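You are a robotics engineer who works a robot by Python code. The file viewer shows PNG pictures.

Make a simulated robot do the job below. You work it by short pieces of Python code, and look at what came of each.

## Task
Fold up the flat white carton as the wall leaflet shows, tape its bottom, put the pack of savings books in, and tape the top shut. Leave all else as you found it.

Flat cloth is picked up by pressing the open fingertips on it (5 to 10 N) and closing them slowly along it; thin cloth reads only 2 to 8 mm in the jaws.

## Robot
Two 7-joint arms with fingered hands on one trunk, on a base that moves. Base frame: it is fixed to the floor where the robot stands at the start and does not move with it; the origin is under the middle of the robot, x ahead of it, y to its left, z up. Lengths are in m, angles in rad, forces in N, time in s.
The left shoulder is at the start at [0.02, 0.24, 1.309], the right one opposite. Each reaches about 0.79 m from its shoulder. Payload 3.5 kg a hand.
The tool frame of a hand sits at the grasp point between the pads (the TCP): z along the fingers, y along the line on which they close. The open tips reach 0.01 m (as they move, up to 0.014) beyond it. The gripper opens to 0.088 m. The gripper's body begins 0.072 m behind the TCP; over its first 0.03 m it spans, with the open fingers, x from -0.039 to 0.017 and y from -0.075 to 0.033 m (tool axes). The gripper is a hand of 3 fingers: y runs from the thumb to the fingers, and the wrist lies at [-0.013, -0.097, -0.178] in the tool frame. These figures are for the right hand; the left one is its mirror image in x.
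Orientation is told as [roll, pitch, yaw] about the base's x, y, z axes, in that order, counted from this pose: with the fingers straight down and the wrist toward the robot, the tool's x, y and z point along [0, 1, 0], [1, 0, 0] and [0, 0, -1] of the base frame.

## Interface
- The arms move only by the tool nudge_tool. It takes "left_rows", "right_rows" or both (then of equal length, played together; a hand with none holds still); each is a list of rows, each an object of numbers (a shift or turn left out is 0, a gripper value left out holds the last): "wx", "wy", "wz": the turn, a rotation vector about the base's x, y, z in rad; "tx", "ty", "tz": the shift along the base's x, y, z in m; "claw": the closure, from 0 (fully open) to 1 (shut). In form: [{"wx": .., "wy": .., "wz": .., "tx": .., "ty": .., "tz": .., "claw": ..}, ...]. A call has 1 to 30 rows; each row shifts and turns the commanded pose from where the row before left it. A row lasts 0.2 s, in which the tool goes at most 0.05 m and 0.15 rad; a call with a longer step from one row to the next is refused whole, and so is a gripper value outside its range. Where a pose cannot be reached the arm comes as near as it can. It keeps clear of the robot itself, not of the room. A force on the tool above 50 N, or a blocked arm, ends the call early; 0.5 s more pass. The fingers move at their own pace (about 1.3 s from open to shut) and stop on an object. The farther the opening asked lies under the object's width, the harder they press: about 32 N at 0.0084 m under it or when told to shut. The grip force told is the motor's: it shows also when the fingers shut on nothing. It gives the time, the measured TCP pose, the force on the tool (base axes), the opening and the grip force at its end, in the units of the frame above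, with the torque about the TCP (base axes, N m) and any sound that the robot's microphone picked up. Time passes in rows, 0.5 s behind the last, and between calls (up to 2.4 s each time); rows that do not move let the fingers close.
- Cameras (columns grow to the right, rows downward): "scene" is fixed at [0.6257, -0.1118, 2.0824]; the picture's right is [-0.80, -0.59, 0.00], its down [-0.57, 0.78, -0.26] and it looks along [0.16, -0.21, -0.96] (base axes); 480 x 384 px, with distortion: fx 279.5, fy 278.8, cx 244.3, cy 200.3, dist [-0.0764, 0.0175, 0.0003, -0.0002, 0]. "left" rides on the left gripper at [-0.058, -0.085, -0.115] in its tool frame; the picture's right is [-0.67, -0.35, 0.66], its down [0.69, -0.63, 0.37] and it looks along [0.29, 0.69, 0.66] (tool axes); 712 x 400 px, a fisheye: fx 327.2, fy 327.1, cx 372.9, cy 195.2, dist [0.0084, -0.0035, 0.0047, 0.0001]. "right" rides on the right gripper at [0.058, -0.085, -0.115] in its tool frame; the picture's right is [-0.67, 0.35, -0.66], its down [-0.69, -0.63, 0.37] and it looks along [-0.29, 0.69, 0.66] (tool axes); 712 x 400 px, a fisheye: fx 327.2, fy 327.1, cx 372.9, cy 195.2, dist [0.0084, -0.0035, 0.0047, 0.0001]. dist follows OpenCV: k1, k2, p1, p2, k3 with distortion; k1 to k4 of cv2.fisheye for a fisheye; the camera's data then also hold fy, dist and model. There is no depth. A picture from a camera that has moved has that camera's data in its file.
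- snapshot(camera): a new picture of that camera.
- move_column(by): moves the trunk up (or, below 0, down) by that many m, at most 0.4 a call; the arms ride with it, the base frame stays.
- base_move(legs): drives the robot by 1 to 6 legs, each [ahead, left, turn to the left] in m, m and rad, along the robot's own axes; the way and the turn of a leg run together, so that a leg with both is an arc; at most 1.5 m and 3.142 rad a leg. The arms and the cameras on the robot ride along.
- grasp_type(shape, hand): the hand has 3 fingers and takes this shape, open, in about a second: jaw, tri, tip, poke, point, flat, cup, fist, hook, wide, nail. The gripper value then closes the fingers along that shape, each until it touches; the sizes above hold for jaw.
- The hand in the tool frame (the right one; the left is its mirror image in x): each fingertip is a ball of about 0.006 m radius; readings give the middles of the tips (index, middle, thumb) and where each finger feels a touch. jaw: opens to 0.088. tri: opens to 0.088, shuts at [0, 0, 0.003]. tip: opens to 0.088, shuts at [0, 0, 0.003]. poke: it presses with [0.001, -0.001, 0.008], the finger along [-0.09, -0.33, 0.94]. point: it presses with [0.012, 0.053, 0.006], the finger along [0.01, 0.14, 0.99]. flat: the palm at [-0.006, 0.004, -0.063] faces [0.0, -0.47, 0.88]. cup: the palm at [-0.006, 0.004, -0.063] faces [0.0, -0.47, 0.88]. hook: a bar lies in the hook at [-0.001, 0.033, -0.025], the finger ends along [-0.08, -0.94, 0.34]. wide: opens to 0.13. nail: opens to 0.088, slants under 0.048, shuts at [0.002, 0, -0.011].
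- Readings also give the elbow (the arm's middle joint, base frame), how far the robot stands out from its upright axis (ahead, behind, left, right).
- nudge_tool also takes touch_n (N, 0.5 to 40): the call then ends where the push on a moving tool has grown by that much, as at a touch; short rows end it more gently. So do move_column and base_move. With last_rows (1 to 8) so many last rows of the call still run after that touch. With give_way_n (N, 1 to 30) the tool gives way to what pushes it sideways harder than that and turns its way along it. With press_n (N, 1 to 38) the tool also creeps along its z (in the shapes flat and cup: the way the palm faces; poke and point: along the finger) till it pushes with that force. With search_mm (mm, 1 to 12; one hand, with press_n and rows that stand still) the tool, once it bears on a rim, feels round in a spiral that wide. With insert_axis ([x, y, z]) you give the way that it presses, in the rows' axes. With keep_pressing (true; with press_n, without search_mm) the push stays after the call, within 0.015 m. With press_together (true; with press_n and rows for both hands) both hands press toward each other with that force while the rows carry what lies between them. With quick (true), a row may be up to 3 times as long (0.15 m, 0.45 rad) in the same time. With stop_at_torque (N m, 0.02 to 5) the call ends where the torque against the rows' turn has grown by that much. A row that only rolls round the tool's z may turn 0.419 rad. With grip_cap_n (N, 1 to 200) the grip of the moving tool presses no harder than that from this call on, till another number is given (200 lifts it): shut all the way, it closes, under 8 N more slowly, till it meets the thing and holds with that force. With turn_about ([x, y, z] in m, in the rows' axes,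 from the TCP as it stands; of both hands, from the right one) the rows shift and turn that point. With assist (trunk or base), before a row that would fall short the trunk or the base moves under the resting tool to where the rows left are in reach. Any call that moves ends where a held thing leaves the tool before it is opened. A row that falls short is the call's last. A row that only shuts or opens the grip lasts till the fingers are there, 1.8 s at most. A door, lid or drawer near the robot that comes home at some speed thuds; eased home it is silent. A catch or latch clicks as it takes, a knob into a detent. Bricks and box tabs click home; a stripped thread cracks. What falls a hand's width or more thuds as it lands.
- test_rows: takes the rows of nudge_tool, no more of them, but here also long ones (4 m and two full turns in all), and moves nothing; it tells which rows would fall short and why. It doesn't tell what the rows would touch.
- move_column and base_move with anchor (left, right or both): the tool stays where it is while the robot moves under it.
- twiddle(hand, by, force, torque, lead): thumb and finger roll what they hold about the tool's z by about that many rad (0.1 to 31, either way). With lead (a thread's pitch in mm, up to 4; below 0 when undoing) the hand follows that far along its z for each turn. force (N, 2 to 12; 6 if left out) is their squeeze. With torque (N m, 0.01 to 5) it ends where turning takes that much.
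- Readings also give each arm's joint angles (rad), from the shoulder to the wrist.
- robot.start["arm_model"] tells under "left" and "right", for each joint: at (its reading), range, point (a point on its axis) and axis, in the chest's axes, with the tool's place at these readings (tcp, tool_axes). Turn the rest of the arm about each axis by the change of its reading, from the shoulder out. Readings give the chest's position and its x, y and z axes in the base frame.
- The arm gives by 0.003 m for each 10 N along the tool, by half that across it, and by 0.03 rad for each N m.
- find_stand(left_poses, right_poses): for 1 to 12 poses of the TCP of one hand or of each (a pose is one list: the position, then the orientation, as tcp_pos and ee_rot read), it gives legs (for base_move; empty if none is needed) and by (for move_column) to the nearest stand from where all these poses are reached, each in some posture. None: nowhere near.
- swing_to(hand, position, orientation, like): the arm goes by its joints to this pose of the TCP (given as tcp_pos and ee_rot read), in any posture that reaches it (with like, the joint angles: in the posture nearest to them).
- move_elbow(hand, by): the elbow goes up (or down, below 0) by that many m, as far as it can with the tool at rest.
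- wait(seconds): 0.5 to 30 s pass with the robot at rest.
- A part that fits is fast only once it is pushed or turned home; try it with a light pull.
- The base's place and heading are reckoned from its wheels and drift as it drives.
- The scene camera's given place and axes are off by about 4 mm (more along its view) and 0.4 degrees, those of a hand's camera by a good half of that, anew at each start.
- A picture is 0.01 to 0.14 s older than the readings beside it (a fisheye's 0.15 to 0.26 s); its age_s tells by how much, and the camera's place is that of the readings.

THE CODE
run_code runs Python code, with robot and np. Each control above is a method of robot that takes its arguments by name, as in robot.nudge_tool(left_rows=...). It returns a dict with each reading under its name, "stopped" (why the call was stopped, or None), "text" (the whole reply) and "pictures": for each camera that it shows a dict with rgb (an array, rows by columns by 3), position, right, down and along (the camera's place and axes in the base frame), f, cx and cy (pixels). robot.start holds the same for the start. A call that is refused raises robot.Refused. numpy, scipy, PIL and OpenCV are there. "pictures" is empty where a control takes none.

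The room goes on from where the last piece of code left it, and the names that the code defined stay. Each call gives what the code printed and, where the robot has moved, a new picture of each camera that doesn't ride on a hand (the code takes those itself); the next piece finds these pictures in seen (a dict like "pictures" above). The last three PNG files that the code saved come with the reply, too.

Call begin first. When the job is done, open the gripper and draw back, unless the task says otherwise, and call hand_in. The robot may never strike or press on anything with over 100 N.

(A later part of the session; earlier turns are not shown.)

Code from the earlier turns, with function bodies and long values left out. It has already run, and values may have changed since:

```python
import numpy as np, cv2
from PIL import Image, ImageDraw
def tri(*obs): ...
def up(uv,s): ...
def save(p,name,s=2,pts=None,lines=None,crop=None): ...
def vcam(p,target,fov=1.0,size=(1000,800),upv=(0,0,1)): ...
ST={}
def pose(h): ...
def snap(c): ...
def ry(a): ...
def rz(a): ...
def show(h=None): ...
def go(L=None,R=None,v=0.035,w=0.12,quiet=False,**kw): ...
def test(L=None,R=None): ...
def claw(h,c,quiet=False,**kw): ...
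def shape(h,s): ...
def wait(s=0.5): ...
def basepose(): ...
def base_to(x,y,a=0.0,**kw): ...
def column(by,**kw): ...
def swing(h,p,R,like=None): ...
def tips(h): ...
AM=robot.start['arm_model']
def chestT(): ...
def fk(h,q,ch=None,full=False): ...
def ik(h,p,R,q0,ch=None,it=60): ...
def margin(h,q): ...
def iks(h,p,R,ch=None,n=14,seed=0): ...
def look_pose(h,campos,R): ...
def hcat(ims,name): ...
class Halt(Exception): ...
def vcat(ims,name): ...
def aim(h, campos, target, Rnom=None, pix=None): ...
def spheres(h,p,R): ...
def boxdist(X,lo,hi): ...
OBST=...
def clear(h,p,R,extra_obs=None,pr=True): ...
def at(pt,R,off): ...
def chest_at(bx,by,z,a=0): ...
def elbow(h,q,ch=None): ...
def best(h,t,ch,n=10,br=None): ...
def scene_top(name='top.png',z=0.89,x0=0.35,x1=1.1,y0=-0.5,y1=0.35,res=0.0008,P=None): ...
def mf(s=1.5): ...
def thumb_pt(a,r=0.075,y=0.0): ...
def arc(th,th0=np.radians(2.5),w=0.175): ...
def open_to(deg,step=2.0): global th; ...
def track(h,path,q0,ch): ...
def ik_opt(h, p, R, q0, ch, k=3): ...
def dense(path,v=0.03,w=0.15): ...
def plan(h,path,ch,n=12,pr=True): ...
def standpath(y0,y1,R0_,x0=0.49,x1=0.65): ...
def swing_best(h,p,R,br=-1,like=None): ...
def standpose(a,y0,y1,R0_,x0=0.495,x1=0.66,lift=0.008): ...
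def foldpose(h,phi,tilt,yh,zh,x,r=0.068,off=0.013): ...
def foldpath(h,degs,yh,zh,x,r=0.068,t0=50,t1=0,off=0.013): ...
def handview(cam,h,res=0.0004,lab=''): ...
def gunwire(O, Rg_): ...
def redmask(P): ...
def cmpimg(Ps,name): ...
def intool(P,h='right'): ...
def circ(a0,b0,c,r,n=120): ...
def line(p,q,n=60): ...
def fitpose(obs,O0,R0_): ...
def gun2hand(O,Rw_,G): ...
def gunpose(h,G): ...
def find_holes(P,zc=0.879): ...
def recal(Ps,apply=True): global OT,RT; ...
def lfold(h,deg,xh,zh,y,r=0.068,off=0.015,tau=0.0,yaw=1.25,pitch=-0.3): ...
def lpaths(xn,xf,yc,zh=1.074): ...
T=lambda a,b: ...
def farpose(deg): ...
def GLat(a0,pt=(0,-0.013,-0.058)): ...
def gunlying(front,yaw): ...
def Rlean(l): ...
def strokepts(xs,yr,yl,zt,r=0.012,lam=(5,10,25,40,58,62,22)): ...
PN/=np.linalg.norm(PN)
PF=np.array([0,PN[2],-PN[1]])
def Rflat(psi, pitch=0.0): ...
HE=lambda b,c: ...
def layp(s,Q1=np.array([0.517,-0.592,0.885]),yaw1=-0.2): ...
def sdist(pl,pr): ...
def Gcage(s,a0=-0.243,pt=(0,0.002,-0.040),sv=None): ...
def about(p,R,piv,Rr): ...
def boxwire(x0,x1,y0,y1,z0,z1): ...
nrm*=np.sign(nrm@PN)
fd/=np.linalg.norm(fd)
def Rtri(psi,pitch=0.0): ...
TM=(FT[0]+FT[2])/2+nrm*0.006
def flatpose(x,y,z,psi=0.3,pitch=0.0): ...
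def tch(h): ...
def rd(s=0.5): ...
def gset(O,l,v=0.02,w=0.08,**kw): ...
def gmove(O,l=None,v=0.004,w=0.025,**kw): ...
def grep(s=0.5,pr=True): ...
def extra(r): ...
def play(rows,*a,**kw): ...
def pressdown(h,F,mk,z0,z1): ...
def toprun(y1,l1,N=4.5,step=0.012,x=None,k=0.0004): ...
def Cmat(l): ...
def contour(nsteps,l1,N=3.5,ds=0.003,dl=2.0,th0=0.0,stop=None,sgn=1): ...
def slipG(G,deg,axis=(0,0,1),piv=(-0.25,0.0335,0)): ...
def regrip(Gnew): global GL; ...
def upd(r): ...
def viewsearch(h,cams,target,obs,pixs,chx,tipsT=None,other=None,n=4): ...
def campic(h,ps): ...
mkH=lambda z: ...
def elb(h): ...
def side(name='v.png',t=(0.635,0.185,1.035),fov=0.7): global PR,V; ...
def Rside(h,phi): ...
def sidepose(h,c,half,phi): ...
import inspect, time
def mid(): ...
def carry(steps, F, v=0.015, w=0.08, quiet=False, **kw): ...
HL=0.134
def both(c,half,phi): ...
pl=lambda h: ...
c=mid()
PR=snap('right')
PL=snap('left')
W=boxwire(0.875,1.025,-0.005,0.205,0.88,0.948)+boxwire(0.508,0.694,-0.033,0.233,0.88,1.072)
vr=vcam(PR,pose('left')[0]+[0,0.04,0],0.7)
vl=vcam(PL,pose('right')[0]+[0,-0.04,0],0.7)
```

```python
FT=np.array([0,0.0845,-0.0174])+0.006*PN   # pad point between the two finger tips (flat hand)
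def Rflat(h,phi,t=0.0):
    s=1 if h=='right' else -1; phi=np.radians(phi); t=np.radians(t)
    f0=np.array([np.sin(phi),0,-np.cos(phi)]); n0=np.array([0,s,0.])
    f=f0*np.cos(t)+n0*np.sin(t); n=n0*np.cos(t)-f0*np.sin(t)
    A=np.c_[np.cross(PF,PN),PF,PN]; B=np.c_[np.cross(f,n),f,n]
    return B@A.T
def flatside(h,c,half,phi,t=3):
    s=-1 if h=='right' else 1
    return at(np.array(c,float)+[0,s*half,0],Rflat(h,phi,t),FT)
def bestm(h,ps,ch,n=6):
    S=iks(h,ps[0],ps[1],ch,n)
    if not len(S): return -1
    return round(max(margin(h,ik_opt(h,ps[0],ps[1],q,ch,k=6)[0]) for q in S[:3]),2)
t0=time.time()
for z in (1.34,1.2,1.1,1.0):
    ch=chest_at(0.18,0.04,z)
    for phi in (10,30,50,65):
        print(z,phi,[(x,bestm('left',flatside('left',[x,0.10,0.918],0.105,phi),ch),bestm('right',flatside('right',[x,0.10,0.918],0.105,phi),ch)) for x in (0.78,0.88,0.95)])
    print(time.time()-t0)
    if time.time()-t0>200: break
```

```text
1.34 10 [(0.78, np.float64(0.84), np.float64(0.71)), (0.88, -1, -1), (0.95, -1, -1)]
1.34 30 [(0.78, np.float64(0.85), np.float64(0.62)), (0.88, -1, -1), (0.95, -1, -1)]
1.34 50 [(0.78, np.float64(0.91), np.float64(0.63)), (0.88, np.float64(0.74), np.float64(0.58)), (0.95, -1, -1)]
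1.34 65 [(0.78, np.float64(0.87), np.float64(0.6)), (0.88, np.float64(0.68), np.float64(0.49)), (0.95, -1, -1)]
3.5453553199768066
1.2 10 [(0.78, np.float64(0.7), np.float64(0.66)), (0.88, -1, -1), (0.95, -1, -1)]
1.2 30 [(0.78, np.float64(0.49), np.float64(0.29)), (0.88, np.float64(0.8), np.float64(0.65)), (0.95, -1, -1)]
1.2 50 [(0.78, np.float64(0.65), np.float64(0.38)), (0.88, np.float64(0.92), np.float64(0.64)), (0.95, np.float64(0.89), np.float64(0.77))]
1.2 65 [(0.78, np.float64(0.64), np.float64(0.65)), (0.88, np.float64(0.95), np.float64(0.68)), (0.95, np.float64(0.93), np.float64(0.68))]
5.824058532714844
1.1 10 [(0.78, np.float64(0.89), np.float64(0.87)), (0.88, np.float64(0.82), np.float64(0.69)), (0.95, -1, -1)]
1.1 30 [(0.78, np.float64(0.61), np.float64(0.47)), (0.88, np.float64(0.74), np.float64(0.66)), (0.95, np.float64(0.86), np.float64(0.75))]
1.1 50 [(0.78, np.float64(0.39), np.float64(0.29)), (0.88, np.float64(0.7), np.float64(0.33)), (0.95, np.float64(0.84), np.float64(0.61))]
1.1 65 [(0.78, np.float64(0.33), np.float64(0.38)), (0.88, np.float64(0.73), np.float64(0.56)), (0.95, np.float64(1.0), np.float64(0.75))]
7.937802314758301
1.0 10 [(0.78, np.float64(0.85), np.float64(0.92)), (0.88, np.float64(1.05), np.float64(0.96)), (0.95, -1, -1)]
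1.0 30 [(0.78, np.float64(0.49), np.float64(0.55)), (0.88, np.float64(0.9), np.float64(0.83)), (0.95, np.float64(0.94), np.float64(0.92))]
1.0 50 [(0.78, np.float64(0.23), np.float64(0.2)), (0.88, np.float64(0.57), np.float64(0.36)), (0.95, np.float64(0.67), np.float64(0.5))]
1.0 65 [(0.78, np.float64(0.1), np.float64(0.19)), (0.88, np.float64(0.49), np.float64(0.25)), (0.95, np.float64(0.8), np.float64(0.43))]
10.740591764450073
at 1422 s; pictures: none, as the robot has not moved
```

```python
def wristp(h,ps): return ps[0]+ps[1]@np.array([-0.013 if h=='right' else 0.013,-0.097,-0.178])
def armclear(h,ps,q,ch,extra):
    e=elbow(h,q,ch); w=wristp(h,ps); pts=e+(w-e)*np.linspace(0,1,12)[:,None]
    O=dict(OBST); O.update(extra)
    return min((round(float(boxdist(pts,lo,hi).min()-0.052),3),k) for k,(lo,hi) in O.items())
CART={'carton':([0.508,-0.033,0.88],[0.694,0.233,1.073])}
for bx,z,phi,xg in [(0.18,1.2,35,0.895),(0.18,1.15,30,0.90),(0.18,1.15,20,0.895),(0.18,1.1,25,0.92),(0.14,1.1,25,0.90)]:
    ch=chest_at(bx,0.04,z); print('---',bx,z,phi,xg)
    for h in ('left','right'):
        path=[flatside(h,[xg,0.10,1.0],0.125,phi),flatside(h,[xg,0.10,0.915],0.105,phi),flatside(h,[xg-0.16,0.10,0.915],0.105,phi),flatside(h,[xg-0.16,0.10,0.915],0.125,phi)]
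        res=plan(h,path,ch,pr=False); D=dense(path)
        for m,Qq in res[:2]:
            print(h,round(m,2),np.round(Qq[0],2),min(armclear(h,p,q,ch,CART) for p,q in zip(D,Qq)),min(clear(h,*p,extra_obs=CART,pr=False) for p in D),np.round(elbow(h,Qq[-1],ch),2))
```

```text
--- 0.18 1.2 35 0.895
left 0.54 [ 1.29  0.86 -1.    1.2  -1.86  1.03 -1.5 ] (0.001, 'carton') (-0.04, 'carton', 'thumbbase') [0.42 0.52 1.17]
left 0.54 [ 1.44  0.92 -1.3   1.2  -1.58  0.85 -1.46] (0.001, 'carton') (-0.04, 'carton', 'thumbbase') [0.42 0.52 1.17]
right 0.34 [ 1.59  0.69 -1.46  1.15  1.87 -0.76  2.39] (0.001, 'carton') (-0.04, 'carton', 'thumbbase') [ 0.38 -0.22  0.94]
right 0.28 [ 1.56  0.69 -1.41  1.15 -1.72  0.79 -1.14] (0.001, 'carton') (-0.04, 'carton', 'thumbbase') [ 0.49 -0.36  1.17]
--- 0.18 1.15 30 0.9
left 0.51 [ 1.58  0.95 -1.25  1.16 -1.59  1.09 -1.52] (0.007, 'carton') (-0.027, 'carton', 'palm1') [0.43 0.52 1.17]
left 0.51 [ 1.33  0.78 -0.67  1.15 -2.15  1.45 -1.62] (0.007, 'carton') (-0.027, 'carton', 'palm1') [0.43 0.52 1.16]
right 0.56 [ 1.5   0.62 -0.91  1.1  -2.11  1.29 -1.34] (0.007, 'carton') (-0.027, 'carton', 'palm1') [ 0.51 -0.36  1.19]
right 0.56 [ 1.7   0.71 -1.34  1.11 -1.67  1.02 -1.25] (0.007, 'carton') (-0.027, 'carton', 'palm1') [ 0.51 -0.36  1.19]
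--- 0.18 1.15 20 0.895
left 0.64 [ 1.65  0.83 -1.27  0.89 -1.55  1.36 -1.69] (0.021, 'carton') (-0.027, 'carton', 'palm1') [0.45 0.51 1.16]
left 0.64 [ 1.47  0.72 -0.73  0.89 -2.11  1.64 -1.76] (0.021, 'carton') (-0.027, 'carton', 'palm1') [0.45 0.51 1.16]
right 0.68 [ 1.6   0.52 -0.89  0.82 -2.05  1.49 -1.53] (0.021, 'carton') (-0.027, 'carton', 'palm1') [ 0.51 -0.35  1.18]
right 0.68 [ 1.74  0.6  -1.33  0.82 -1.57  1.27 -1.48] (0.021, 'carton') (-0.027, 'carton', 'palm1') [ 0.51 -0.35  1.18]
--- 0.18 1.1 25 0.92
left 0.58 [ 1.59  0.79 -0.78  0.94 -2.05  1.6  -1.72] (0.014, 'carton') (-0.025, 'carton', 'flange') [0.46 0.51 1.13]
left 0.58 [ 1.77  0.89 -1.25  0.95 -1.58  1.35 -1.66] (0.014, 'carton') (-0.025, 'carton', 'flange') [0.46 0.51 1.13]
right 0.63 [ 1.7   0.57 -0.87  0.87 -2.09  1.5  -1.51] (0.014, 'carton') (-0.025, 'carton', 'flange') [ 0.52 -0.36  1.15]
right 0.63 [ 1.86  0.66 -1.32  0.88 -1.6   1.26 -1.44] (0.014, 'carton') (-0.025, 'carton', 'flange') [ 0.52 -0.35  1.15]
--- 0.14 1.1 25 0.9
left 0.67 [ 1.79  0.79 -1.25  0.74 -1.56  1.4  -1.79] (0.014, 'carton') (-0.027, 'carton', 'palm1') [0.43 0.5  1.13]
left 0.67 [ 1.66  0.72 -0.81  0.73 -2.03  1.59 -1.83] (0.014, 'carton') (-0.027, 'carton', 'palm1') [0.43 0.5  1.13]
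right 0.61 [ 1.88  0.55 -1.31  0.64 -1.58  1.31 -1.59] (0.014, 'carton') (-0.027, 'carton', 'palm1') [ 0.49 -0.35  1.15]
right 0.6 [ 1.76  0.49 -0.87  0.64 -2.06  1.49 -1.64] (0.014, 'carton') (-0.027, 'carton', 'palm1') [ 0.49 -0.35  1.15]
at 1422 s; pictures: none, as the robot has not moved
```

```python
def chk(paths,ch,extra,n=2):
    out={}
    for h in ('left','right'):
        path=paths[h]; res=plan(h,path,ch,pr=False); D=dense(path); out[h]=res
        if not res: print(h,'no path')
        for m,Qq in res[:n]:
            print(h,round(m,2),np.round(Qq[0],2),np.round(Qq[-1],2),min(armclear(h,p,q,ch,extra) for p,q in zip(D,Qq)),min(clear(h,*p,extra_obs=extra,pr=False) for p in D),np.round(elbow(h,Qq[-1],ch),2))
    return out
mkp=lambda L:{h:[flatside(h,c_,hf,ph) for c_,hf,ph in L] for h in ('left','right')}
for bx,z in [(0.18,1.1),(0.17,1.08)]:
    print('stage1',bx,z)
    chk(mkp([([0.86,0.10,1.02],0.125,25),([0.925,0.10,0.96],0.125,25),([0.925,0.10,0.915],0.105,25),([0.83,0.10,0.915],0.105,25),([0.855,0.10,0.915],0.12,10),([0.80,0.10,0.915],0.105,10)]),chest_at(bx,0.04,z),CART,3)
for bx,z in [(0.18,1.34),(0.18,1.28),(0.18,1.22)]:
    print('stage2',bx,z)
    chk(mkp([([0.80,0.10,0.918],0.105,10),([0.795,0.10,1.08],0.105,10),([0.77,0.10,1.135],0.105,10),([0.60,0.10,1.135],0.105,10),([0.60,0.10,0.925],0.105,10)]),chest_at(bx,0.04,z),{},3)
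```

```text
stage1 0.18 1.1
left 0.91 [ 1.72  1.09 -1.16  1.35 -1.66  1.35 -1.42] [ 1.6   1.06 -1.23  1.44 -1.6   1.36 -1.32] (0.019, 'carton') (0.013, 'carton', 'wrist') [0.52 0.45 1.13]
left 0.72 [ 1.46  0.92 -0.64  1.34 -2.14  1.71 -1.53] [ 1.6   1.06 -1.22  1.44 -1.61  1.36 -1.32] (0.019, 'carton') (0.013, 'carton', 'wrist') [0.52 0.45 1.13]
left 0.47 [ 1.89  1.13 -1.46  1.35  2.37 -1.19  2.37] [ 1.69  1.08 -1.37  1.45  2.36 -1.27  2.53] (0.019, 'carton') (0.013, 'carton', 'wrist') [0.51 0.45 1.15]
right 0.83 [ 1.84  0.85 -1.24  1.3  -1.74  1.27 -1.17] [ 1.72  0.8  -1.31  1.37 -1.65  1.27 -1.08] (0.019, 'carton') (0.013, 'carton', 'wrist') [ 0.55 -0.29  1.14]
right 0.75 [ 1.64  0.74 -0.86  1.3  -2.12  1.55 -1.26] [ 1.74  0.8  -1.33  1.37 -1.64  1.26 -1.07] (0.019, 'carton') (0.013, 'carton', 'wrist') [ 0.55 -0.29  1.14]
right 0.36 [ 1.98  0.87 -1.49  1.31  2.25 -1.11  2.59] [ 1.89  0.82 -1.59  1.37  2.36 -1.08  2.64] (0.019, 'carton') (0.013, 'carton', 'wrist') [ 0.55 -0.28  1.18]
stage1 0.17 1.08
left 0.88 [ 1.79  1.09 -1.16  1.31 -1.66  1.4  -1.45] [ 1.67  1.07 -1.23  1.43 -1.6   1.4  -1.34] (0.019, 'carton') (0.013, 'carton', 'wrist') [0.51 0.45 1.12]
left 0.73 [ 1.54  0.93 -0.65  1.3  -2.13  1.74 -1.55] [ 1.67  1.07 -1.23  1.43 -1.6   1.4  -1.34] (0.019, 'carton') (0.013, 'carton', 'wrist') [0.51 0.45 1.12]
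left 0.45 [ 1.77  1.09 -1.14  1.31  2.27 -1.41  2.5 ] [ 1.74  1.09 -1.35  1.43  2.39 -1.33  2.55] (0.019, 'carton') (0.013, 'carton', 'wrist') [0.51 0.45 1.14]
right 0.81 [ 1.9   0.85 -1.25  1.26 -1.72  1.31 -1.2 ] [ 1.79  0.81 -1.31  1.35 -1.64  1.31 -1.1 ] (0.019, 'carton') (0.013, 'carton', 'wrist') [ 0.55 -0.29  1.13]
right 0.76 [ 1.72  0.75 -0.87  1.26 -2.1   1.58 -1.28] [ 1.77  0.8  -1.27  1.35 -1.67  1.34 -1.1 ] (0.019, 'carton') (0.013, 'carton', 'wrist') [ 0.55 -0.29  1.12]
right 0.36 [ 2.03  0.87 -1.48  1.26  2.29 -1.17  2.58] [ 1.95  0.83 -1.59  1.35  2.41 -1.13  2.65] (0.019, 'carton') (0.013, 'carton', 'wrist') [ 0.55 -0.28  1.17]
stage2 0.18 1.34
left 0.39 [ 1.03  0.45 -0.92  0.65 -1.9   1.25 -1.82] [ 0.97  1.06 -1.46  1.89 -2.01  0.74 -0.78] (0.038, 'shelf') (0.083, 'pack', 'knuckle') [0.41 0.5  1.28]
left 0.38 [ 1.14  0.51 -1.32  0.66 -1.46  1.09 -1.8 ] [ 0.98  1.07 -1.47  1.89 -2.01  0.73 -0.78] (0.038, 'shelf') (0.083, 'pack', 'knuckle') [0.41 0.5  1.28]
left 0.38 [ 1.32  0.5  -1.92  0.66 -0.74  0.92 -1.92] [ 0.98  1.07 -1.47  1.89 -2.01  0.73 -0.78] (0.038, 'shelf') (0.083, 'pack', 'knuckle') [0.41 0.5  1.28]
right 0.41 [ 1.24  0.21 -1.39  0.44 -1.44  1.04 -1.68] [ 1.19  0.74 -1.64  1.81 -2.22  0.74 -0.33] (0.132, 'brown') (0.083, 'pack', 'knuckle') [ 0.48 -0.33  1.28]
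right 0.4 [ 1.34  0.2  -1.91  0.43 -0.81  0.93 -1.75] [ 1.16  0.74 -1.6   1.81 -2.23  0.77 -0.37] (0.132, 'brown') (0.083, 'pack', 'knuckle') [ 0.47 -0.33  1.27]
right 0.39 [ 1.16  0.18 -1.02  0.43 -1.86  1.14 -1.69] [ 1.16  0.74 -1.6   1.81 -2.23  0.77 -0.37] (0.132, 'brown') (0.083, 'pack', 'knuckle') [ 0.47 -0.33  1.27]
stage2 0.18 1.28
left 0.38 [ 1.22  0.66 -1.3   0.9  -1.54  1.14 -1.64] [ 1.06  1.16 -1.38  2.01 -1.97  0.86 -0.78] (0.038, 'shelf') (0.083, 'pack', 'knuckle') [0.4  0.51 1.25]
left 0.38 [ 1.13  0.62 -1.06  0.89 -1.8   1.27 -1.65] [ 1.06  1.16 -1.38  2.01 -1.97  0.86 -0.78] (0.038, 'shelf') (0.083, 'pack', 'knuckle') [0.4  0.51 1.25]
left 0.38 [ 1.5   0.64 -1.99  0.9  -0.71  0.88 -1.81] [ 1.07  1.16 -1.38  2.01 -1.97  0.86 -0.78] (0.038, 'shelf') (0.083, 'pack', 'knuckle') [0.4  0.51 1.25]
right 0.45 [ 1.19  0.34 -0.97  0.77 -2.02  1.27 -1.49] [ 1.33  0.83 -1.6   1.94 -2.14  0.81 -0.33] (0.114, 'brown') (0.083, 'pack', 'knuckle') [ 0.48 -0.34  1.26]
right 0.45 [ 1.55  0.37 -2.    0.77 -0.74  0.84 -1.59] [ 1.32  0.83 -1.58  1.94 -2.15  0.83 -0.34] (0.132, 'brown') (0.083, 'pack', 'knuckle') [ 0.48 -0.34  1.26]
right 0.45 [ 1.24  0.37 -1.14  0.77 -1.82  1.18 -1.46] [ 1.32  0.83 -1.59  1.94 -2.15  0.83 -0.34] (0.12, 'brown') (0.083, 'pack', 'knuckle') [ 0.48 -0.34  1.26]
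stage2 0.18 1.22
left 0.32 [ 1.1   0.69 -0.78  1.14 -2.1   1.52 -1.57] [ 1.1   1.26 -1.21  2.16 -1.94  1.02 -0.78] (0.035, 'shelf') (0.083, 'pack', 'knuckle') [0.4  0.52 1.21]
left 0.32 [ 1.56  0.83 -1.75  1.15 -1.09  0.95 -1.55] [ 1.07  1.26 -1.17  2.16 -1.96  1.05 -0.79] (0.035, 'shelf') (0.083, 'pack', 'knuckle') [0.4  0.52 1.2 ]
left 0.32 [ 1.33  0.82 -1.29  1.15 -1.58  1.19 -1.48] [ 1.09  1.26 -1.19  2.16 -1.95  1.03 -0.78] (0.034, 'shelf') (0.083, 'pack', 'knuckle') [0.4  0.52 1.21]
right 0.39 [ 1.34  0.53 -1.16  1.05 -1.84  1.24 -1.28] [ 1.47  0.92 -1.53  2.08 -2.09  0.92 -0.31] (0.1, 'brown') (0.083, 'pack', 'knuckle') [ 0.49 -0.35  1.24]
right 0.39 [ 1.27  0.49 -0.98  1.05 -2.04  1.36 -1.33] [ 1.47  0.92 -1.54  2.08 -2.09  0.91 -0.31] (0.087, 'brown') (0.083, 'pack', 'knuckle') [ 0.49 -0.35  1.24]
right 0.39 [ 1.77  0.51 -2.06  1.05 -0.7   0.77 -1.47] [ 1.48  0.92 -1.55  2.08 -2.08  0.9  -0.3 ] (0.132, 'brown') (0.083, 'pack', 'knuckle') [ 0.49 -0.35  1.24]
at 1422 s; pictures: none, as the robot has not moved
```

```python
S1=mkp([([0.80,0.10,1.10],0.125,25),([0.925,0.10,0.96],0.125,25),([0.925,0.10,0.915],0.105,25),([0.83,0.10,0.915],0.105,25),([0.855,0.10,0.915],0.12,10),([0.80,0.10,0.915],0.105,10)])
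S2=mkp([([0.80,0.10,0.918],0.105,10),([0.795,0.10,1.08],0.105,10),([0.77,0.10,1.135],0.105,10),([0.60,0.10,1.135],0.105,10),([0.60,0.10,0.925],0.105,10)])
chk(S1,chest_at(0.18,0.015,1.1),CART,8); print()
chk(S2,chest_at(0.18,0.015,1.28),{},8)
print([j['range'] for j in (AM['left']['joints'] if isinstance(AM['left'],dict) and 'joints' in AM['left'] else [])], type(AM['left']), list(AM['left'].keys()) if isinstance(AM['left'],dict) else '')
```

```text
left 0.9 [ 1.6   1.16 -0.72  1.51 -1.94  1.77 -1.45] [ 1.56  1.1  -1.18  1.44 -1.61  1.4  -1.39] (0.019, 'carton') (0.013, 'carton', 'wrist') [0.51 0.44 1.13]
left 0.9 [ 1.8   1.27 -1.07  1.52 -1.66  1.54 -1.4 ] [ 1.56  1.1  -1.18  1.44 -1.62  1.4  -1.39] (0.019, 'carton') (0.013, 'carton', 'wrist') [0.51 0.44 1.13]
left 0.42 [ 1.95  1.31 -1.29  1.53  2.44 -1.42  2.56] [ 1.63  1.12 -1.29  1.44  2.37 -1.33  2.51] (0.019, 'carton') (0.013, 'carton', 'wrist') [0.51 0.44 1.14]
left 0.36 [ 2.07  1.32 -1.47  1.53  2.5  -1.34  2.49] [ 1.63  1.12 -1.3   1.44  2.37 -1.33  2.5 ] (0.019, 'carton') (0.013, 'carton', 'wrist') [0.51 0.44 1.14]
left 0.06 [ 2.44 -0.09  2.04  1.52 -0.57 -2.25  1.49] [ 2.06 -0.21  2.    1.44 -0.41 -2.23  1.56] (-0.1, 'carton') (0.013, 'carton', 'wrist') [0.53 0.09 1.15]
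right 0.77 [ 1.97  0.9  -1.17  1.46 -1.79  1.44 -1.03] [ 1.75  0.73 -1.32  1.33 -1.66  1.26 -1.04] (0.019, 'carton') (0.013, 'carton', 'wrist') [ 0.56 -0.3   1.14]
right 0.77 [ 1.81  0.81 -0.89  1.45 -2.06  1.67 -1.1 ] [ 1.75  0.73 -1.32  1.33 -1.66  1.27 -1.04] (0.019, 'carton') (0.013, 'carton', 'wrist') [ 0.56 -0.3   1.14]
right 0.3 [ 2.29  0.94 -1.69  1.46  2.43 -1.1   2.7 ] [ 1.92  0.75 -1.62  1.33  2.37 -1.06  2.66] (0.019, 'carton') (0.013, 'carton', 'wrist') [ 0.56 -0.29  1.18]
right 0.03 [ 2.61 -0.37  2.22  1.45 -0.67 -1.97  1.69] [ 1.41 -0.35  0.66  1.32  1.04 -2.73  2.87] (-0.03, 'carton') (0.013, 'carton', 'wrist') [ 0.5  -0.07  0.99]

left 0.39 [ 1.47  0.68 -1.96  0.89 -0.74  0.91 -1.85] [ 0.99  1.22 -1.31  2.01 -1.92  0.88 -0.9 ] (0.05, 'shelf') (0.083, 'pack', 'knuckle') [0.39 0.5  1.25]
left 0.39 [ 1.22  0.7  -1.31  0.89 -1.5   1.16 -1.7 ] [ 0.99  1.22 -1.31  2.01 -1.91  0.88 -0.9 ] (0.05, 'shelf') (0.083, 'pack', 'knuckle') [0.39 0.5  1.25]
left 0.39 [ 1.04  0.59 -0.8   0.88 -2.05  1.43 -1.75] [ 1.02  1.22 -1.34  2.01 -1.9   0.86 -0.89] (0.05, 'shelf') (0.083, 'pack', 'knuckle') [0.39 0.5  1.25]
left 0.39 [ 1.12  0.65 -1.04  0.89 -1.79  1.29 -1.71] [ 0.98  1.22 -1.29  2.01 -1.92  0.89 -0.9 ] (0.05, 'shelf') (0.083, 'pack', 'knuckle') [0.38 0.5  1.25]
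left 0.35 [ 1.03  0.59 -0.78  0.88  1.89 -1.44  2.21] [ 1.37  1.22 -1.79  2.01  1.71 -0.57  2.65] (0.071, 'shelf') (0.083, 'pack', 'knuckle') [0.41 0.48 1.31]
left 0.35 [ 1.19  0.69 -1.24  0.89  2.22 -1.19  2.1 ] [ 1.34  1.23 -1.76  2.01  1.71 -0.59  2.65] (0.072, 'shelf') (0.083, 'pack', 'knuckle') [0.41 0.48 1.31]
right 0.49 [ 1.27  0.3  -1.16  0.7  -1.81  1.17 -1.45] [ 1.37  0.75 -1.62  1.9  -2.16  0.81 -0.27] (0.121, 'brown') (0.083, 'pack', 'knuckle') [ 0.49 -0.34  1.26]
right 0.49 [ 1.54  0.3  -1.98  0.7  -0.77  0.86 -1.57] [ 1.37  0.75 -1.63  1.9  -2.16  0.81 -0.26] (0.132, 'brown') (0.083, 'pack', 'knuckle') [ 0.49 -0.34  1.26]
right 0.49 [ 1.35  0.33 -1.41  0.7  -1.52  1.06 -1.44] [ 1.37  0.75 -1.63  1.9  -2.15  0.8  -0.26] (0.126, 'brown') (0.083, 'pack', 'knuckle') [ 0.49 -0.34  1.26]
right 0.12 [ 1.33  0.32 -1.34  0.7   2.13 -1.09  2.29] [ 2.03  0.4  -2.44  1.88  2.41  0.14  2.37] (0.125, 'brown') (0.083, 'pack', 'knuckle') [ 0.5  -0.19  1.41]
right 0.12 [ 1.26  0.29 -1.12  0.7   1.94 -1.19  2.34] [ 2.03  0.4  -2.45  1.88  2.4   0.14  2.38] (0.119, 'brown') (0.083, 'pack', 'knuckle') [ 0.5  -0.19  1.41]
[] <class 'dict'> ['at', 'range', 'point', 'axis', 'slides', 'tcp', 'tool_axes']
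at 1422 s; pictures: none, as the robot has not moved
```

```python
tg={h:flatside(h,[0.62,0.06,1.20],0.19,30) for h in ('left','right')}
test(L=[tg['left']],R=[tg['right']])
go(L=[tg['left']],R=[tg['right']],v=0.03,touch_n=6)
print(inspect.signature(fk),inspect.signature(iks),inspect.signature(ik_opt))
LIKE={}
for h in ('left','right'):
    q0=np.array(ST[h+'_joint angles'])
    S=[q for q in iks(h,*tg[h],None,24) if q[5]>0 and q[4]<0]
    S=[ik_opt(h,*tg[h],q,None,10)[0] for q in S]
    S.sort(key=lambda q:np.abs(q-q0)[:4].sum()-margin(h,q))
    q1=S[0]; LIKE[h]=q1; print(h,np.round(q0,2),np.round(q1,2),margin(h,q1))
    for s in np.linspace(0,1,7):
        q=q0+(q1-q0)*s; o=fk(h,q); print('  ',np.round(o[0],3),np.round(o[0]+o[1]@FT,3),np.round(elbow(h,q),2),clear(h,o[0],o[1],extra_obs=CART,pr=False))
```

```text
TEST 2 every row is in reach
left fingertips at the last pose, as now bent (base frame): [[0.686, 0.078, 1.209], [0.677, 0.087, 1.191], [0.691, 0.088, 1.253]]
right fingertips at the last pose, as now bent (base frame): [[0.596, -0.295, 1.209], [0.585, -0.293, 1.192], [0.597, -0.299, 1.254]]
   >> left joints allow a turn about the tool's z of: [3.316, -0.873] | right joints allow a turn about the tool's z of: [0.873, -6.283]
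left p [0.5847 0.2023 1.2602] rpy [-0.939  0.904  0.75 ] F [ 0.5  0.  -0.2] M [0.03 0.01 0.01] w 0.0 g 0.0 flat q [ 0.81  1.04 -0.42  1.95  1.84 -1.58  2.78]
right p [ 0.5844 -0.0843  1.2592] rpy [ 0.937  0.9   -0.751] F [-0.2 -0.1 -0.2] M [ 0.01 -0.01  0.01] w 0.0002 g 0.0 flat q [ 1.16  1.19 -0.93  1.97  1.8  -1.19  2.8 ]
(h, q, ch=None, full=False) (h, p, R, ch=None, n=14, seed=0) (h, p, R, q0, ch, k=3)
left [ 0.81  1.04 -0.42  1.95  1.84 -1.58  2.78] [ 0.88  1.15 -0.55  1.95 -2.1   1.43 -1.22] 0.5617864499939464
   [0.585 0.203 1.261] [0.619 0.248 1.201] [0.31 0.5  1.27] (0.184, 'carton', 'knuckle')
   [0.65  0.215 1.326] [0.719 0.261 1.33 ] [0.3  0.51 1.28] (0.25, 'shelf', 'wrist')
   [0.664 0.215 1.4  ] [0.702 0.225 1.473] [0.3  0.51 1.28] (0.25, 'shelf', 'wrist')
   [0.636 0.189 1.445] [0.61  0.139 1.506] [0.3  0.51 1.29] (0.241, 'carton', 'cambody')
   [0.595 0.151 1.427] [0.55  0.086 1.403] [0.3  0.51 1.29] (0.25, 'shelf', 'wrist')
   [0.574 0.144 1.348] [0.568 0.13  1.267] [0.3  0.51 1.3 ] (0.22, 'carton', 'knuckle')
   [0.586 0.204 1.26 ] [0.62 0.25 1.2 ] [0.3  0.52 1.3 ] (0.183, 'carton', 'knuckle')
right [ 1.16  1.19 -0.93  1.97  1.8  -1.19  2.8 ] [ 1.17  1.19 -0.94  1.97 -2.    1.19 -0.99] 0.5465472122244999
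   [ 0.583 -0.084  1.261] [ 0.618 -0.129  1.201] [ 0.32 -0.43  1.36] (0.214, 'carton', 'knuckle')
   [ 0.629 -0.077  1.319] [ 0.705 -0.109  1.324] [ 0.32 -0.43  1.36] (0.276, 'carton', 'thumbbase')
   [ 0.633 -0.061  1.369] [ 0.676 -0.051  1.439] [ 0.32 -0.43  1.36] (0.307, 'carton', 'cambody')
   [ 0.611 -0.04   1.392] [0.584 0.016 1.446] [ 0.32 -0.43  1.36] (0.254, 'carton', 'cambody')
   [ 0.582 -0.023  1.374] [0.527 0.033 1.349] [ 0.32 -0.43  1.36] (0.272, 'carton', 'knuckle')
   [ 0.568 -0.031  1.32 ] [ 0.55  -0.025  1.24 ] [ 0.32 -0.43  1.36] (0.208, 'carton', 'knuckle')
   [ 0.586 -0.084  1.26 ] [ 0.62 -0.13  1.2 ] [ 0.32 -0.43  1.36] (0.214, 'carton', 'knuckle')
at 1427 s; pictures: scene
```

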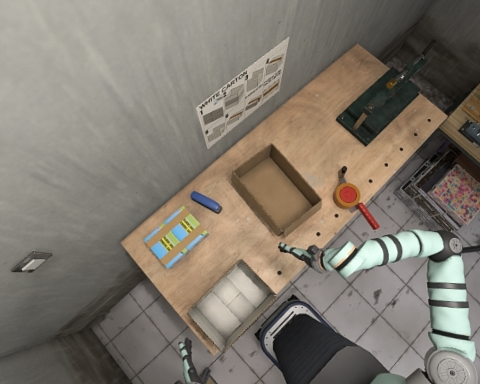

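```python
base_to(0.10,0.01,0.0)
for h in ('left','right'):
    p,R=pose(h); swing(h,p,R,LIKE[h]); print(ST['stopped'])
show(); print(elb('left'),elb('right'))
```

```text
base (array([0.101 , 0.0085]), np.float64(-0.006672113570860283)) [0.549, 0.262, 0.541, 0.537]
left p [0.5957 0.1675 1.2597] rpy [-0.935  0.902  0.748] F [-0.9  0.4 -0.9] M [-0.04 -0.02  0.03] w 0.0 g 0.0 flat q [ 0.92  1.16 -0.59  1.95 -2.08  1.41 -1.2 ]
None
right p [ 0.5936 -0.1154  1.259 ] rpy [ 0.927  0.899 -0.758] F [ 0.2 -0.6  0.5] M [-0.02  0.01 -0.02] w 0.0002 g 0.1 flat q [ 1.23  1.22 -0.97  1.97 -1.96  1.19 -0.99]
None
left p [0.5957 0.1674 1.2596] rpy [-0.937  0.9    0.747] F [0.1 0.3 0.3] M [0.03 0.03 0.03] w 0.0 g 0.1 flat q [ 0.94  1.17 -0.6   1.95 -2.06  1.41 -1.2 ]
right p [ 0.5936 -0.1154  1.259 ] rpy [ 0.927  0.899 -0.758] F [ 0.2 -0.6  0.5] M [-0.02  0.01 -0.02] w 0.0002 g 0.1 flat q [ 1.23  1.22 -0.97  1.97 -1.96  1.19 -0.99]
[0.31  0.487 1.306] [ 0.324 -0.461  1.362]
at 1437 s; pictures: scene
```

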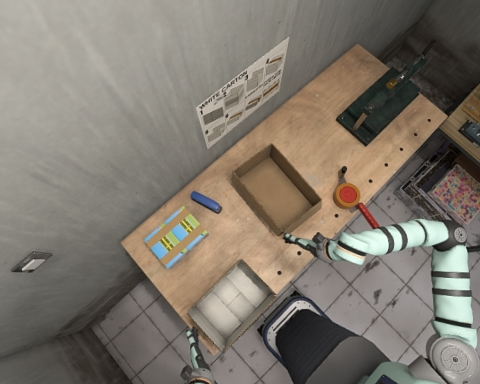

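```python
ps=at([0.66,-0.03,1.17],rz(-1.25)@Rflat('right',10,0),FT)
test(R=[ps])
go(R=[ps],v=0.02,w=0.1,touch_n=5)
wait(0.5)
PL=snap('left')
p,R=pose('right')
n_=R@PN; print('view·n',n_@((p-PL['position'])/np.linalg.norm(p-PL['position'])))
V=vcam(PL,p+R@np.array([0,0.02,-0.055]),0.75,upv=-(R@PF))
L_=[]
for nn in (-0.05,-0.06,-0.07,-0.08,-0.09):
    L_.append((p+R@(nn*PN+0.08*PF),p+R@(nn*PN-0.10*PF)))
for ff in (0.07,0.05,0.03,0.01,-0.01,-0.03,-0.05,-0.07):
    L_.append((p+R@(-0.04*PN+ff*PF),p+R@(-0.10*PN+ff*PF)))
save(V,'v.png',1,lines=L_)
```

```text
TEST 4 every row is in reach
right fingertips at the last pose, as now bent (base frame): [[0.647, -0.211, 1.177], [0.646, -0.195, 1.164], [0.649, -0.228, 1.219]]
   >> right joints allow a turn about the tool's z of: [2.618, -2.094]
right p [ 0.7034 -0.0031  1.236 ] rpy [ 0.366  1.053 -2.495] F [ 0.1 -0.6  0.2] M [ 0.02 -0.01 -0.03] w 0.0002 g 0.1 flat q [ 1.6   0.46 -1.2   1.27 -2.51  1.77  0.21]
view·n 0.1208114879781524
at 1445 s; pictures: scene, v.png
```

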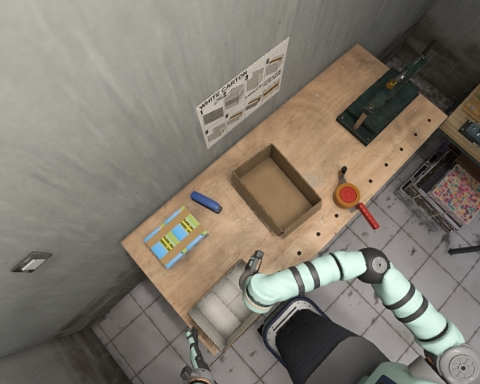

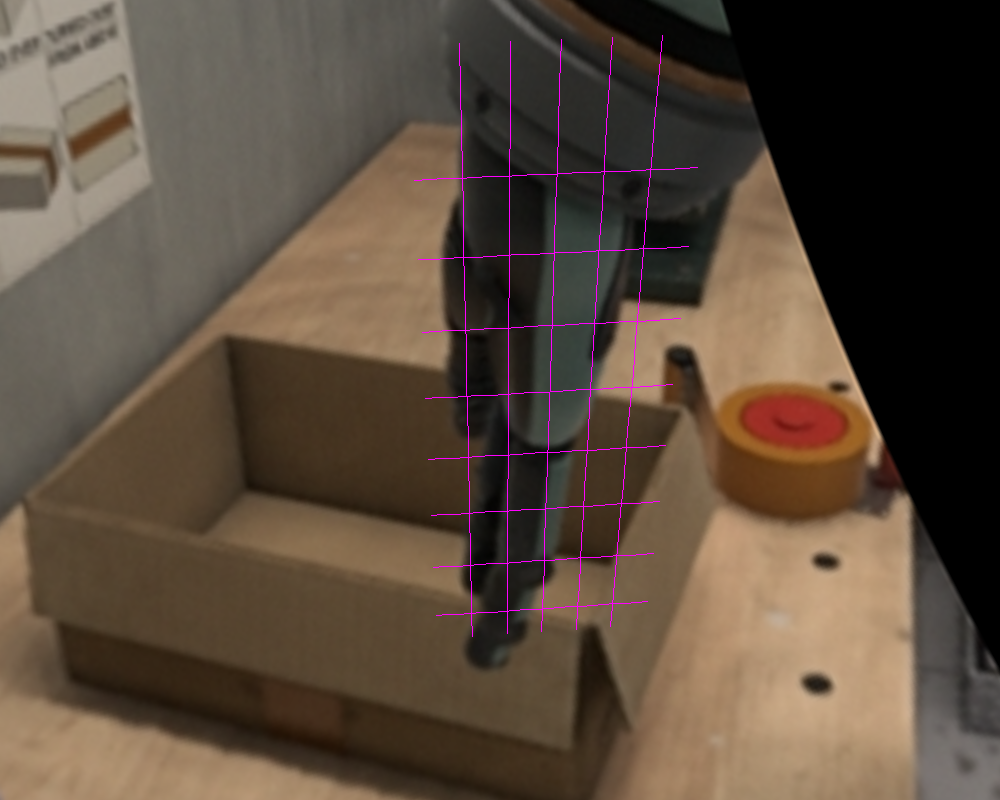

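```python
def fb(c,half,phi,t=0): return dict(L=[flatside('left',c,half,phi,t)],R=[flatside('right',c,half,phi,t)])
go(**fb([0.70,0.08,1.18],0.135,25),v=0.025,w=0.1,touch_n=6)
base_to(0.175,0.015,0.0); print(ST['stopped'])
go(**fb([0.82,0.10,1.18],0.135,25),v=0.025,w=0.1,touch_n=6)
column(-0.12,touch_n=5); print(ST['stopped'],elb('left'),elb('right'))
wait(0.5)
PR=snap('right'); PL=snap('left')
W=boxwire(0.875,1.025,-0.005,0.205,0.88,0.948)+boxwire(0.508,0.694,-0.033,0.233,0.88,1.072)
save(PR,'r.png',1.5,lines=W); save(PL,'l.png',1.5,lines=W); show()
```

```text
>> left joints allow a turn about the tool's z of: [1.396, -1.571] | right joints allow a turn about the tool's z of: [1.396, -3.491]
left p [0.6729 0.1637 1.2394] rpy [-0.778  0.919  0.904] F [-0.1  0.6 -0.1] M [ 0.03  0.02 -0.04] w 0.0 g 0.1 flat q [ 1.13  1.   -0.77  1.57 -2.08  1.48 -1.36]
right p [ 0.6731 -0.0066  1.2399] rpy [ 0.783  0.929 -0.902] F [0.7 0.8 0. ] M [-0.01 -0.   -0.01] w 0.0002 g 0.0 flat q [ 1.42  0.75 -1.09  1.49 -2.07  1.31 -1.  ]
base (array([0.1741, 0.0144]), np.float64(-0.009672113570860286)) [0.63, 0.263, 0.508, 0.416]
None
   >> left joints allow a turn about the tool's z of: [1.396, -0.873] | right joints allow a turn about the tool's z of: [0.698, -2.793]
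left p [0.7859 0.1853 1.2415] rpy [-0.79   0.924  0.899] F [-0.7 -0.7  0.5] M [ 0.05 -0.02  0.01] w 0.0 g 0.1 flat q [ 1.2   0.93 -0.8   1.34 -2.04  1.47 -1.51]
right p [0.7856 0.0166 1.2446] rpy [ 0.781  0.921 -0.9  ] F [0.6 0.4 0.2] M [0.01 0.02 0.03] w 0.0002 g 0.1 flat q [ 1.48  0.62 -1.11  1.22 -2.01  1.3  -1.16]
chest [0.1684 0.0134 1.212 ] [-0.287, 0.168]
None [0.456 0.447 1.228] [ 0.511 -0.313  1.258]
left p [0.785  0.187  1.1212] rpy [-0.789  0.925  0.902] F [-0.3  0.2 -0.7] M [-0.   -0.04  0.04] w 0.0 g 0.1 flat q [ 1.34  1.09 -1.    1.47 -1.85  1.31 -1.39]
right p [0.7854 0.0139 1.1224] rpy [ 0.781  0.921 -0.9  ] F [ 0.1  0.3 -0.1] M [-0.01 -0.02 -0.01] w 0.0002 g 0.0 flat q [ 1.62  0.74 -1.26  1.36 -1.89  1.19 -1.02]
at 1461 s; pictures: scene, r.png, l.png
```

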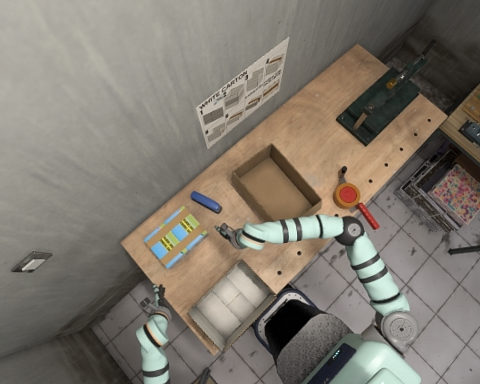

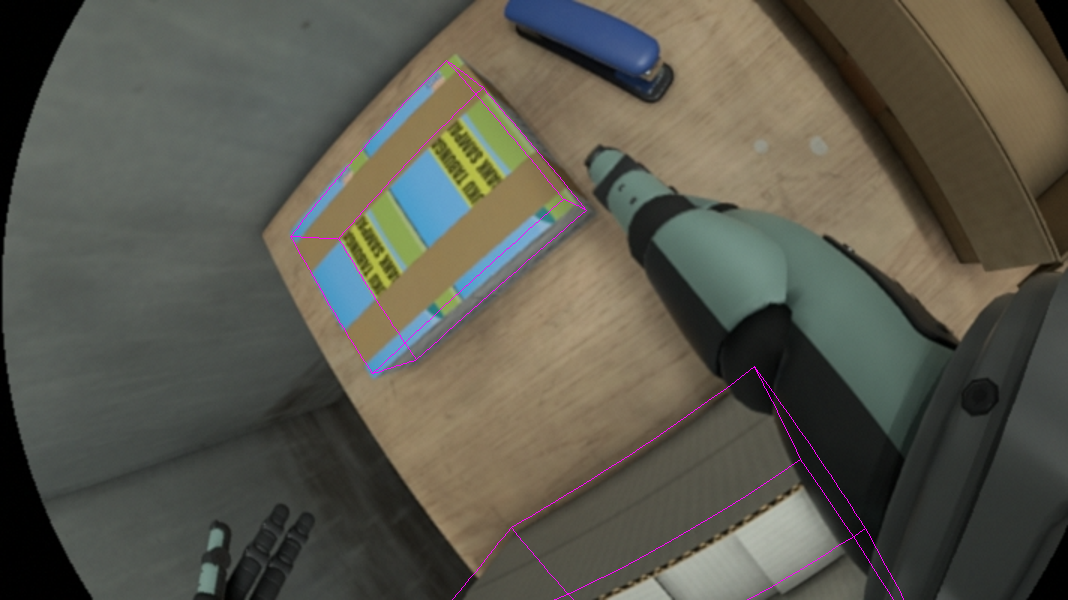

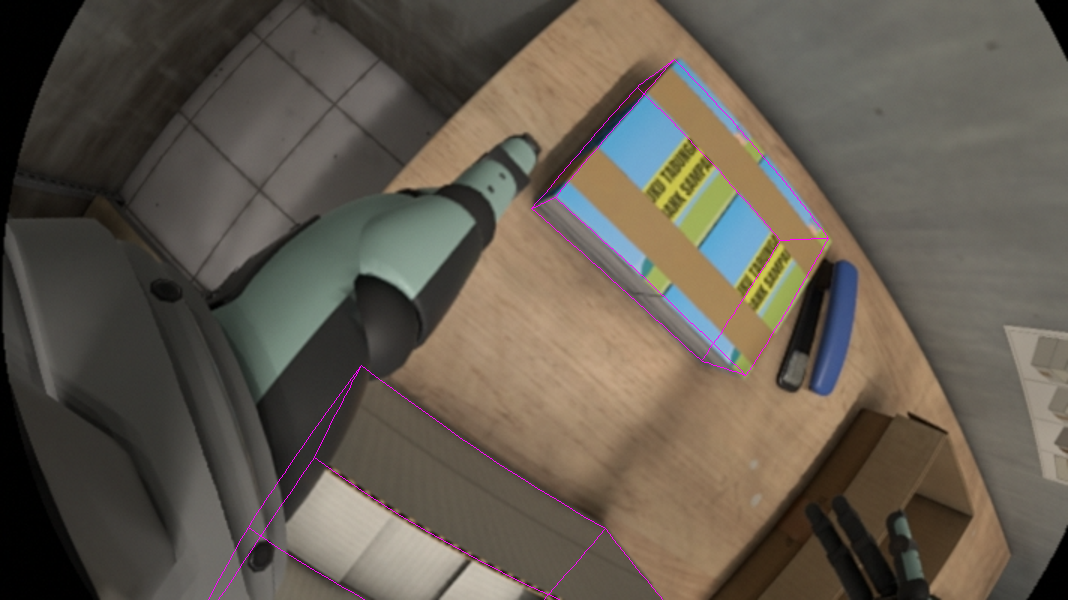

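```python
P=scene_top('top.png',z=0.88,x0=0.0,x1=1.1,y0=-0.45,y1=0.6,res=0.0012)
print(P['position'])
for k,(a,b) in {'FR':((455,56),(830,240)),'FL':((291,237),(680,60)),'NL':((373,377),(556,195)),'NR':((575,198),(746,374))}.items():
    print(k,tri((PR,up(a,1.5)),(PL,up(b,1.5))))
```

```text
[0.6357 0.0019 2.0824]
FR (array([ 1.0279, -0.0115,  0.9428]), array([0.0012, 0.0012]))
FL (array([1.0231, 0.2023, 0.9528]), array([0.0018, 0.0018]))
NL (array([0.8743, 0.206 , 0.9492]), array([0.0018, 0.0018]))
NR (array([ 0.8754, -0.0102,  0.94  ]), array([0.0026, 0.0026]))
at 1461 s; pictures: top.png
```

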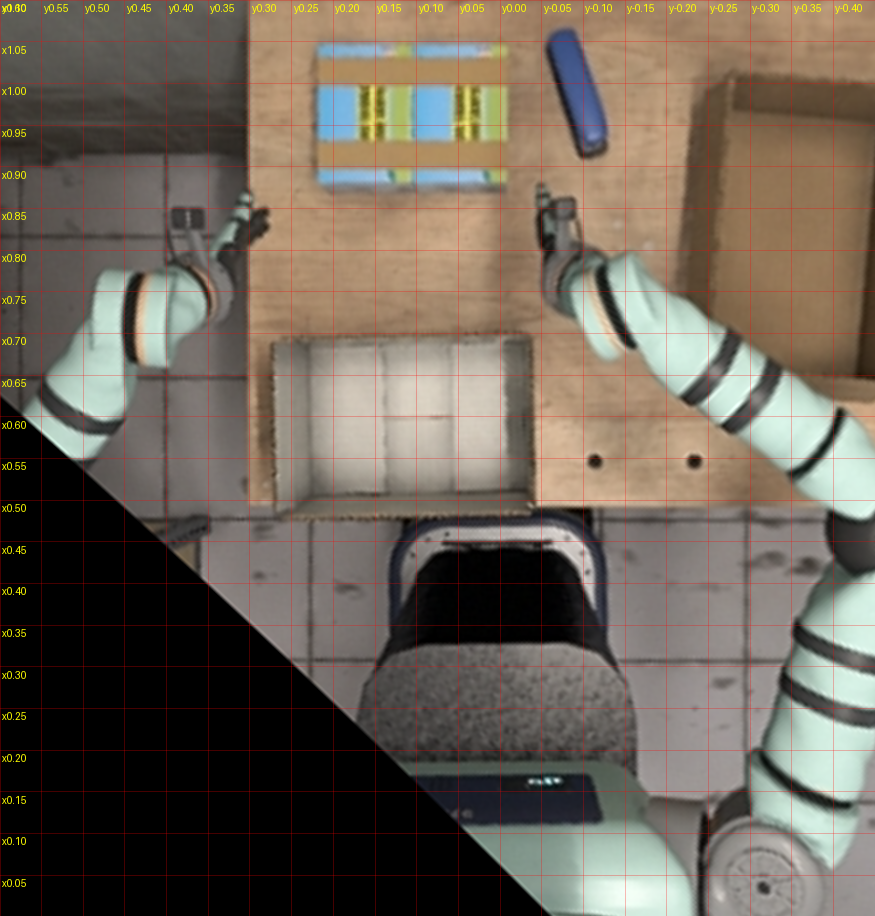

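```python
go(**fb([0.86,0.098,1.10],0.125,25),v=0.02,w=0.1,touch_n=5,quiet=True)
column(-0.10,touch_n=5); print(ST['stopped'],elb('left'),elb('right'))
A_=[([0.925,0.098,0.98],0.122,25),([0.925,0.098,0.915],0.120,25)]
pp=mkp(A_)
pp={h:[flatside(h,c_,hf,ph,0) for c_,hf,ph in A_] for h in ('left','right')}
test(L=pp['left'],R=pp['right'])
go(L=pp['left'][:1],R=pp['right'][:1],v=0.015,touch_n=4)
wait(0.5)
PR=snap('right'); PL=snap('left')
W=boxwire(0.875,1.025,-0.008,0.204,0.88,0.946)+boxwire(0.508,0.694,-0.033,0.233,0.88,1.072)
save(PR,'r.png',1.5,lines=W); save(PL,'l.png',1.5,lines=W); print(elb('left'),elb('right'))
```

```text
chest [0.2027 0.0131 1.1108] [-0.187, 0.268]
None [0.5   0.425 1.161] [ 0.54  -0.295  1.183]
TEST 2 every row is in reach
left fingertips at the last pose, as now bent (base frame): [[0.975, -0.022, 0.923], [0.965, -0.015, 0.906], [0.983, -0.017, 0.967]]
right fingertips at the last pose, as now bent (base frame): [[0.917, -0.264, 0.923], [0.905, -0.26, 0.907], [0.923, -0.265, 0.969]]
   >> left joints allow a turn about the tool's z of: [1.396, -0.349] | right joints allow a turn about the tool's z of: [0.175, -2.269]
left p [0.898  0.1711 1.0379] rpy [-0.785  0.929  0.896] F [0.4 0.6 0.5] M [-0.01 -0.02  0.04] w 0.0 g 0.1 flat q [ 1.67  0.87 -1.14  0.91 -1.72  1.38 -1.69]
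right p [0.8955 0.0257 1.0376] rpy [ 0.779  0.925 -0.907] F [-0.7  0.7  0.2] M [ 0.01  0.03 -0.01] w 0.0002 g 0.0 flat q [ 1.85  0.5  -1.32  0.73 -1.68  1.25 -1.43]
[0.537 0.365 1.144] [ 0.556 -0.226  1.164]
at 1476 s; pictures: scene, r.png, l.png
```

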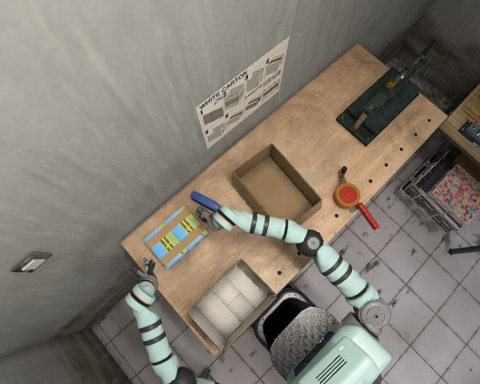

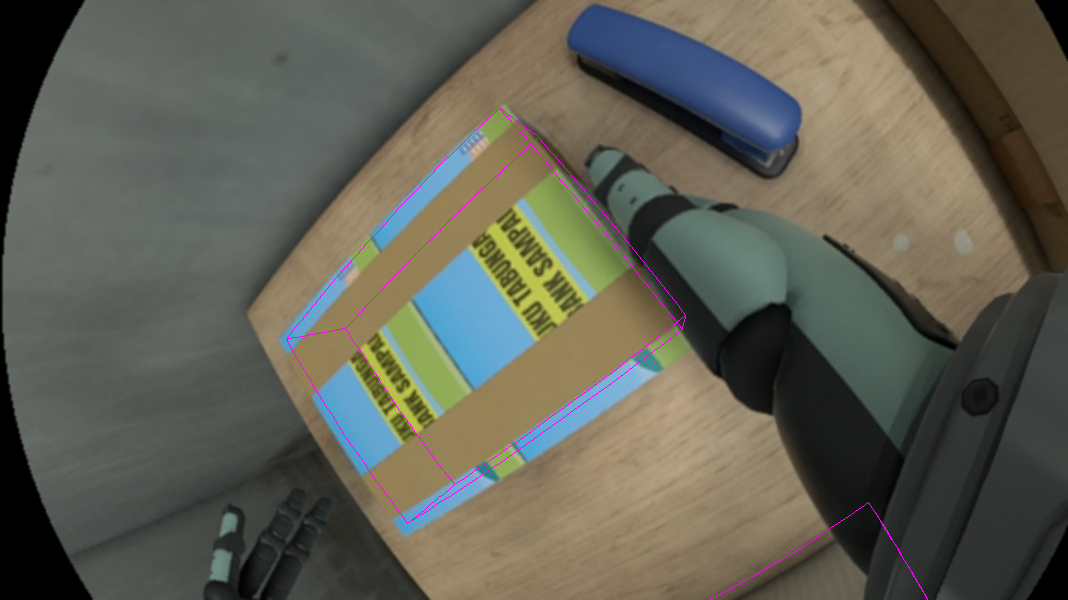

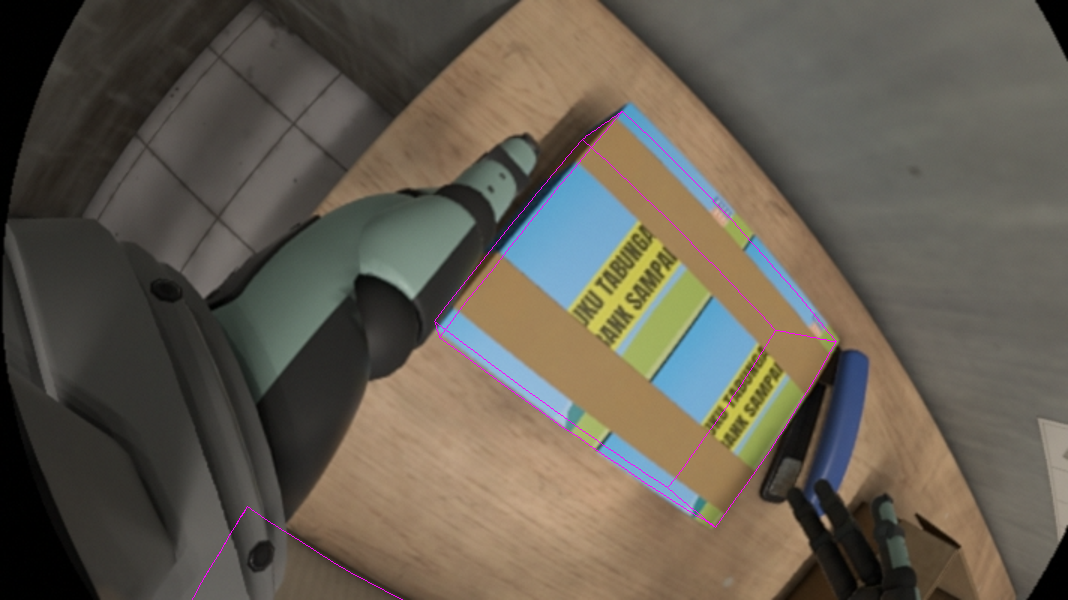

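```python
go(L=pp['left'][1:],R=pp['right'][1:],v=0.01,touch_n=4,quiet=True)
go(**fb([0.925,0.098,0.915],0.107,25),v=0.003,touch_n=4,ok=True,quiet=True)
def pad(h): p,R=pose(h); return p+R@FT
def frep():
    for h in ('left','right'):
        t=np.array(ST[h+'_fingertips']); print(h,'pad',np.round(pad(h),4),'tips n',np.round(t@PN,4),'touch',[None if x is None else np.round([x[0],np.dot(x,PF),np.dot(x,PN)],3).tolist() for x in tch(h)])
frep(); print(rd(0.5))
carry([((0,0,0),(0,0,0))]*8,15); frep()
```

```text
left pad [0.9245 0.2049 0.9157] tips n [-0.0541 -0.0558 -0.0577] touch [[-0.009, 0.062, -0.049], None, None]
right pad [ 0.9242 -0.0096  0.9154] tips n [-0.0579 -0.0583 -0.0568] touch [[0.01, 0.063, -0.051], None, None]
(array([-0.1,  0.2,  0.4]), array([-0.6, -1.4, -0.3]))
left p [0.8982 0.1447 0.9739] rpy [-0.745  0.903  0.95 ] F [-0.6 14.1 -0.9] M [0.71 0.07 0.42] w 0.0 g 0.1 flat q [ 1.59  0.81 -1.17  0.97 -1.78  1.24 -1.54]
right p [0.8963 0.0515 0.9746] rpy [ 0.745  0.901 -0.942] F [ -2.5 -16.1   1.3] M [-1.01  0.08 -0.55] w 0.0002 g 0.1 flat q [ 1.78  0.38 -1.35  0.66 -1.7   1.15 -1.38]
mid [0.8972 0.0981 0.9742] gap 0.0933 (array([-0.3, 15. , -1.3]), array([ -2.2, -16.5,   1.2])) [[True, True, False], [True, True, False]]
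left pad [0.9251 0.1969 0.9152] tips n [-0.0603 -0.0615 -0.0577] touch [[-0.01, 0.062, -0.058], [0.009, 0.071, -0.057], None]
right pad [ 0.924  -0.0019  0.9163] tips n [-0.0627 -0.062  -0.0568] touch [[0.011, 0.062, -0.06], [-0.009, 0.073, -0.059], None]
at 1483 s; pictures: scene
```

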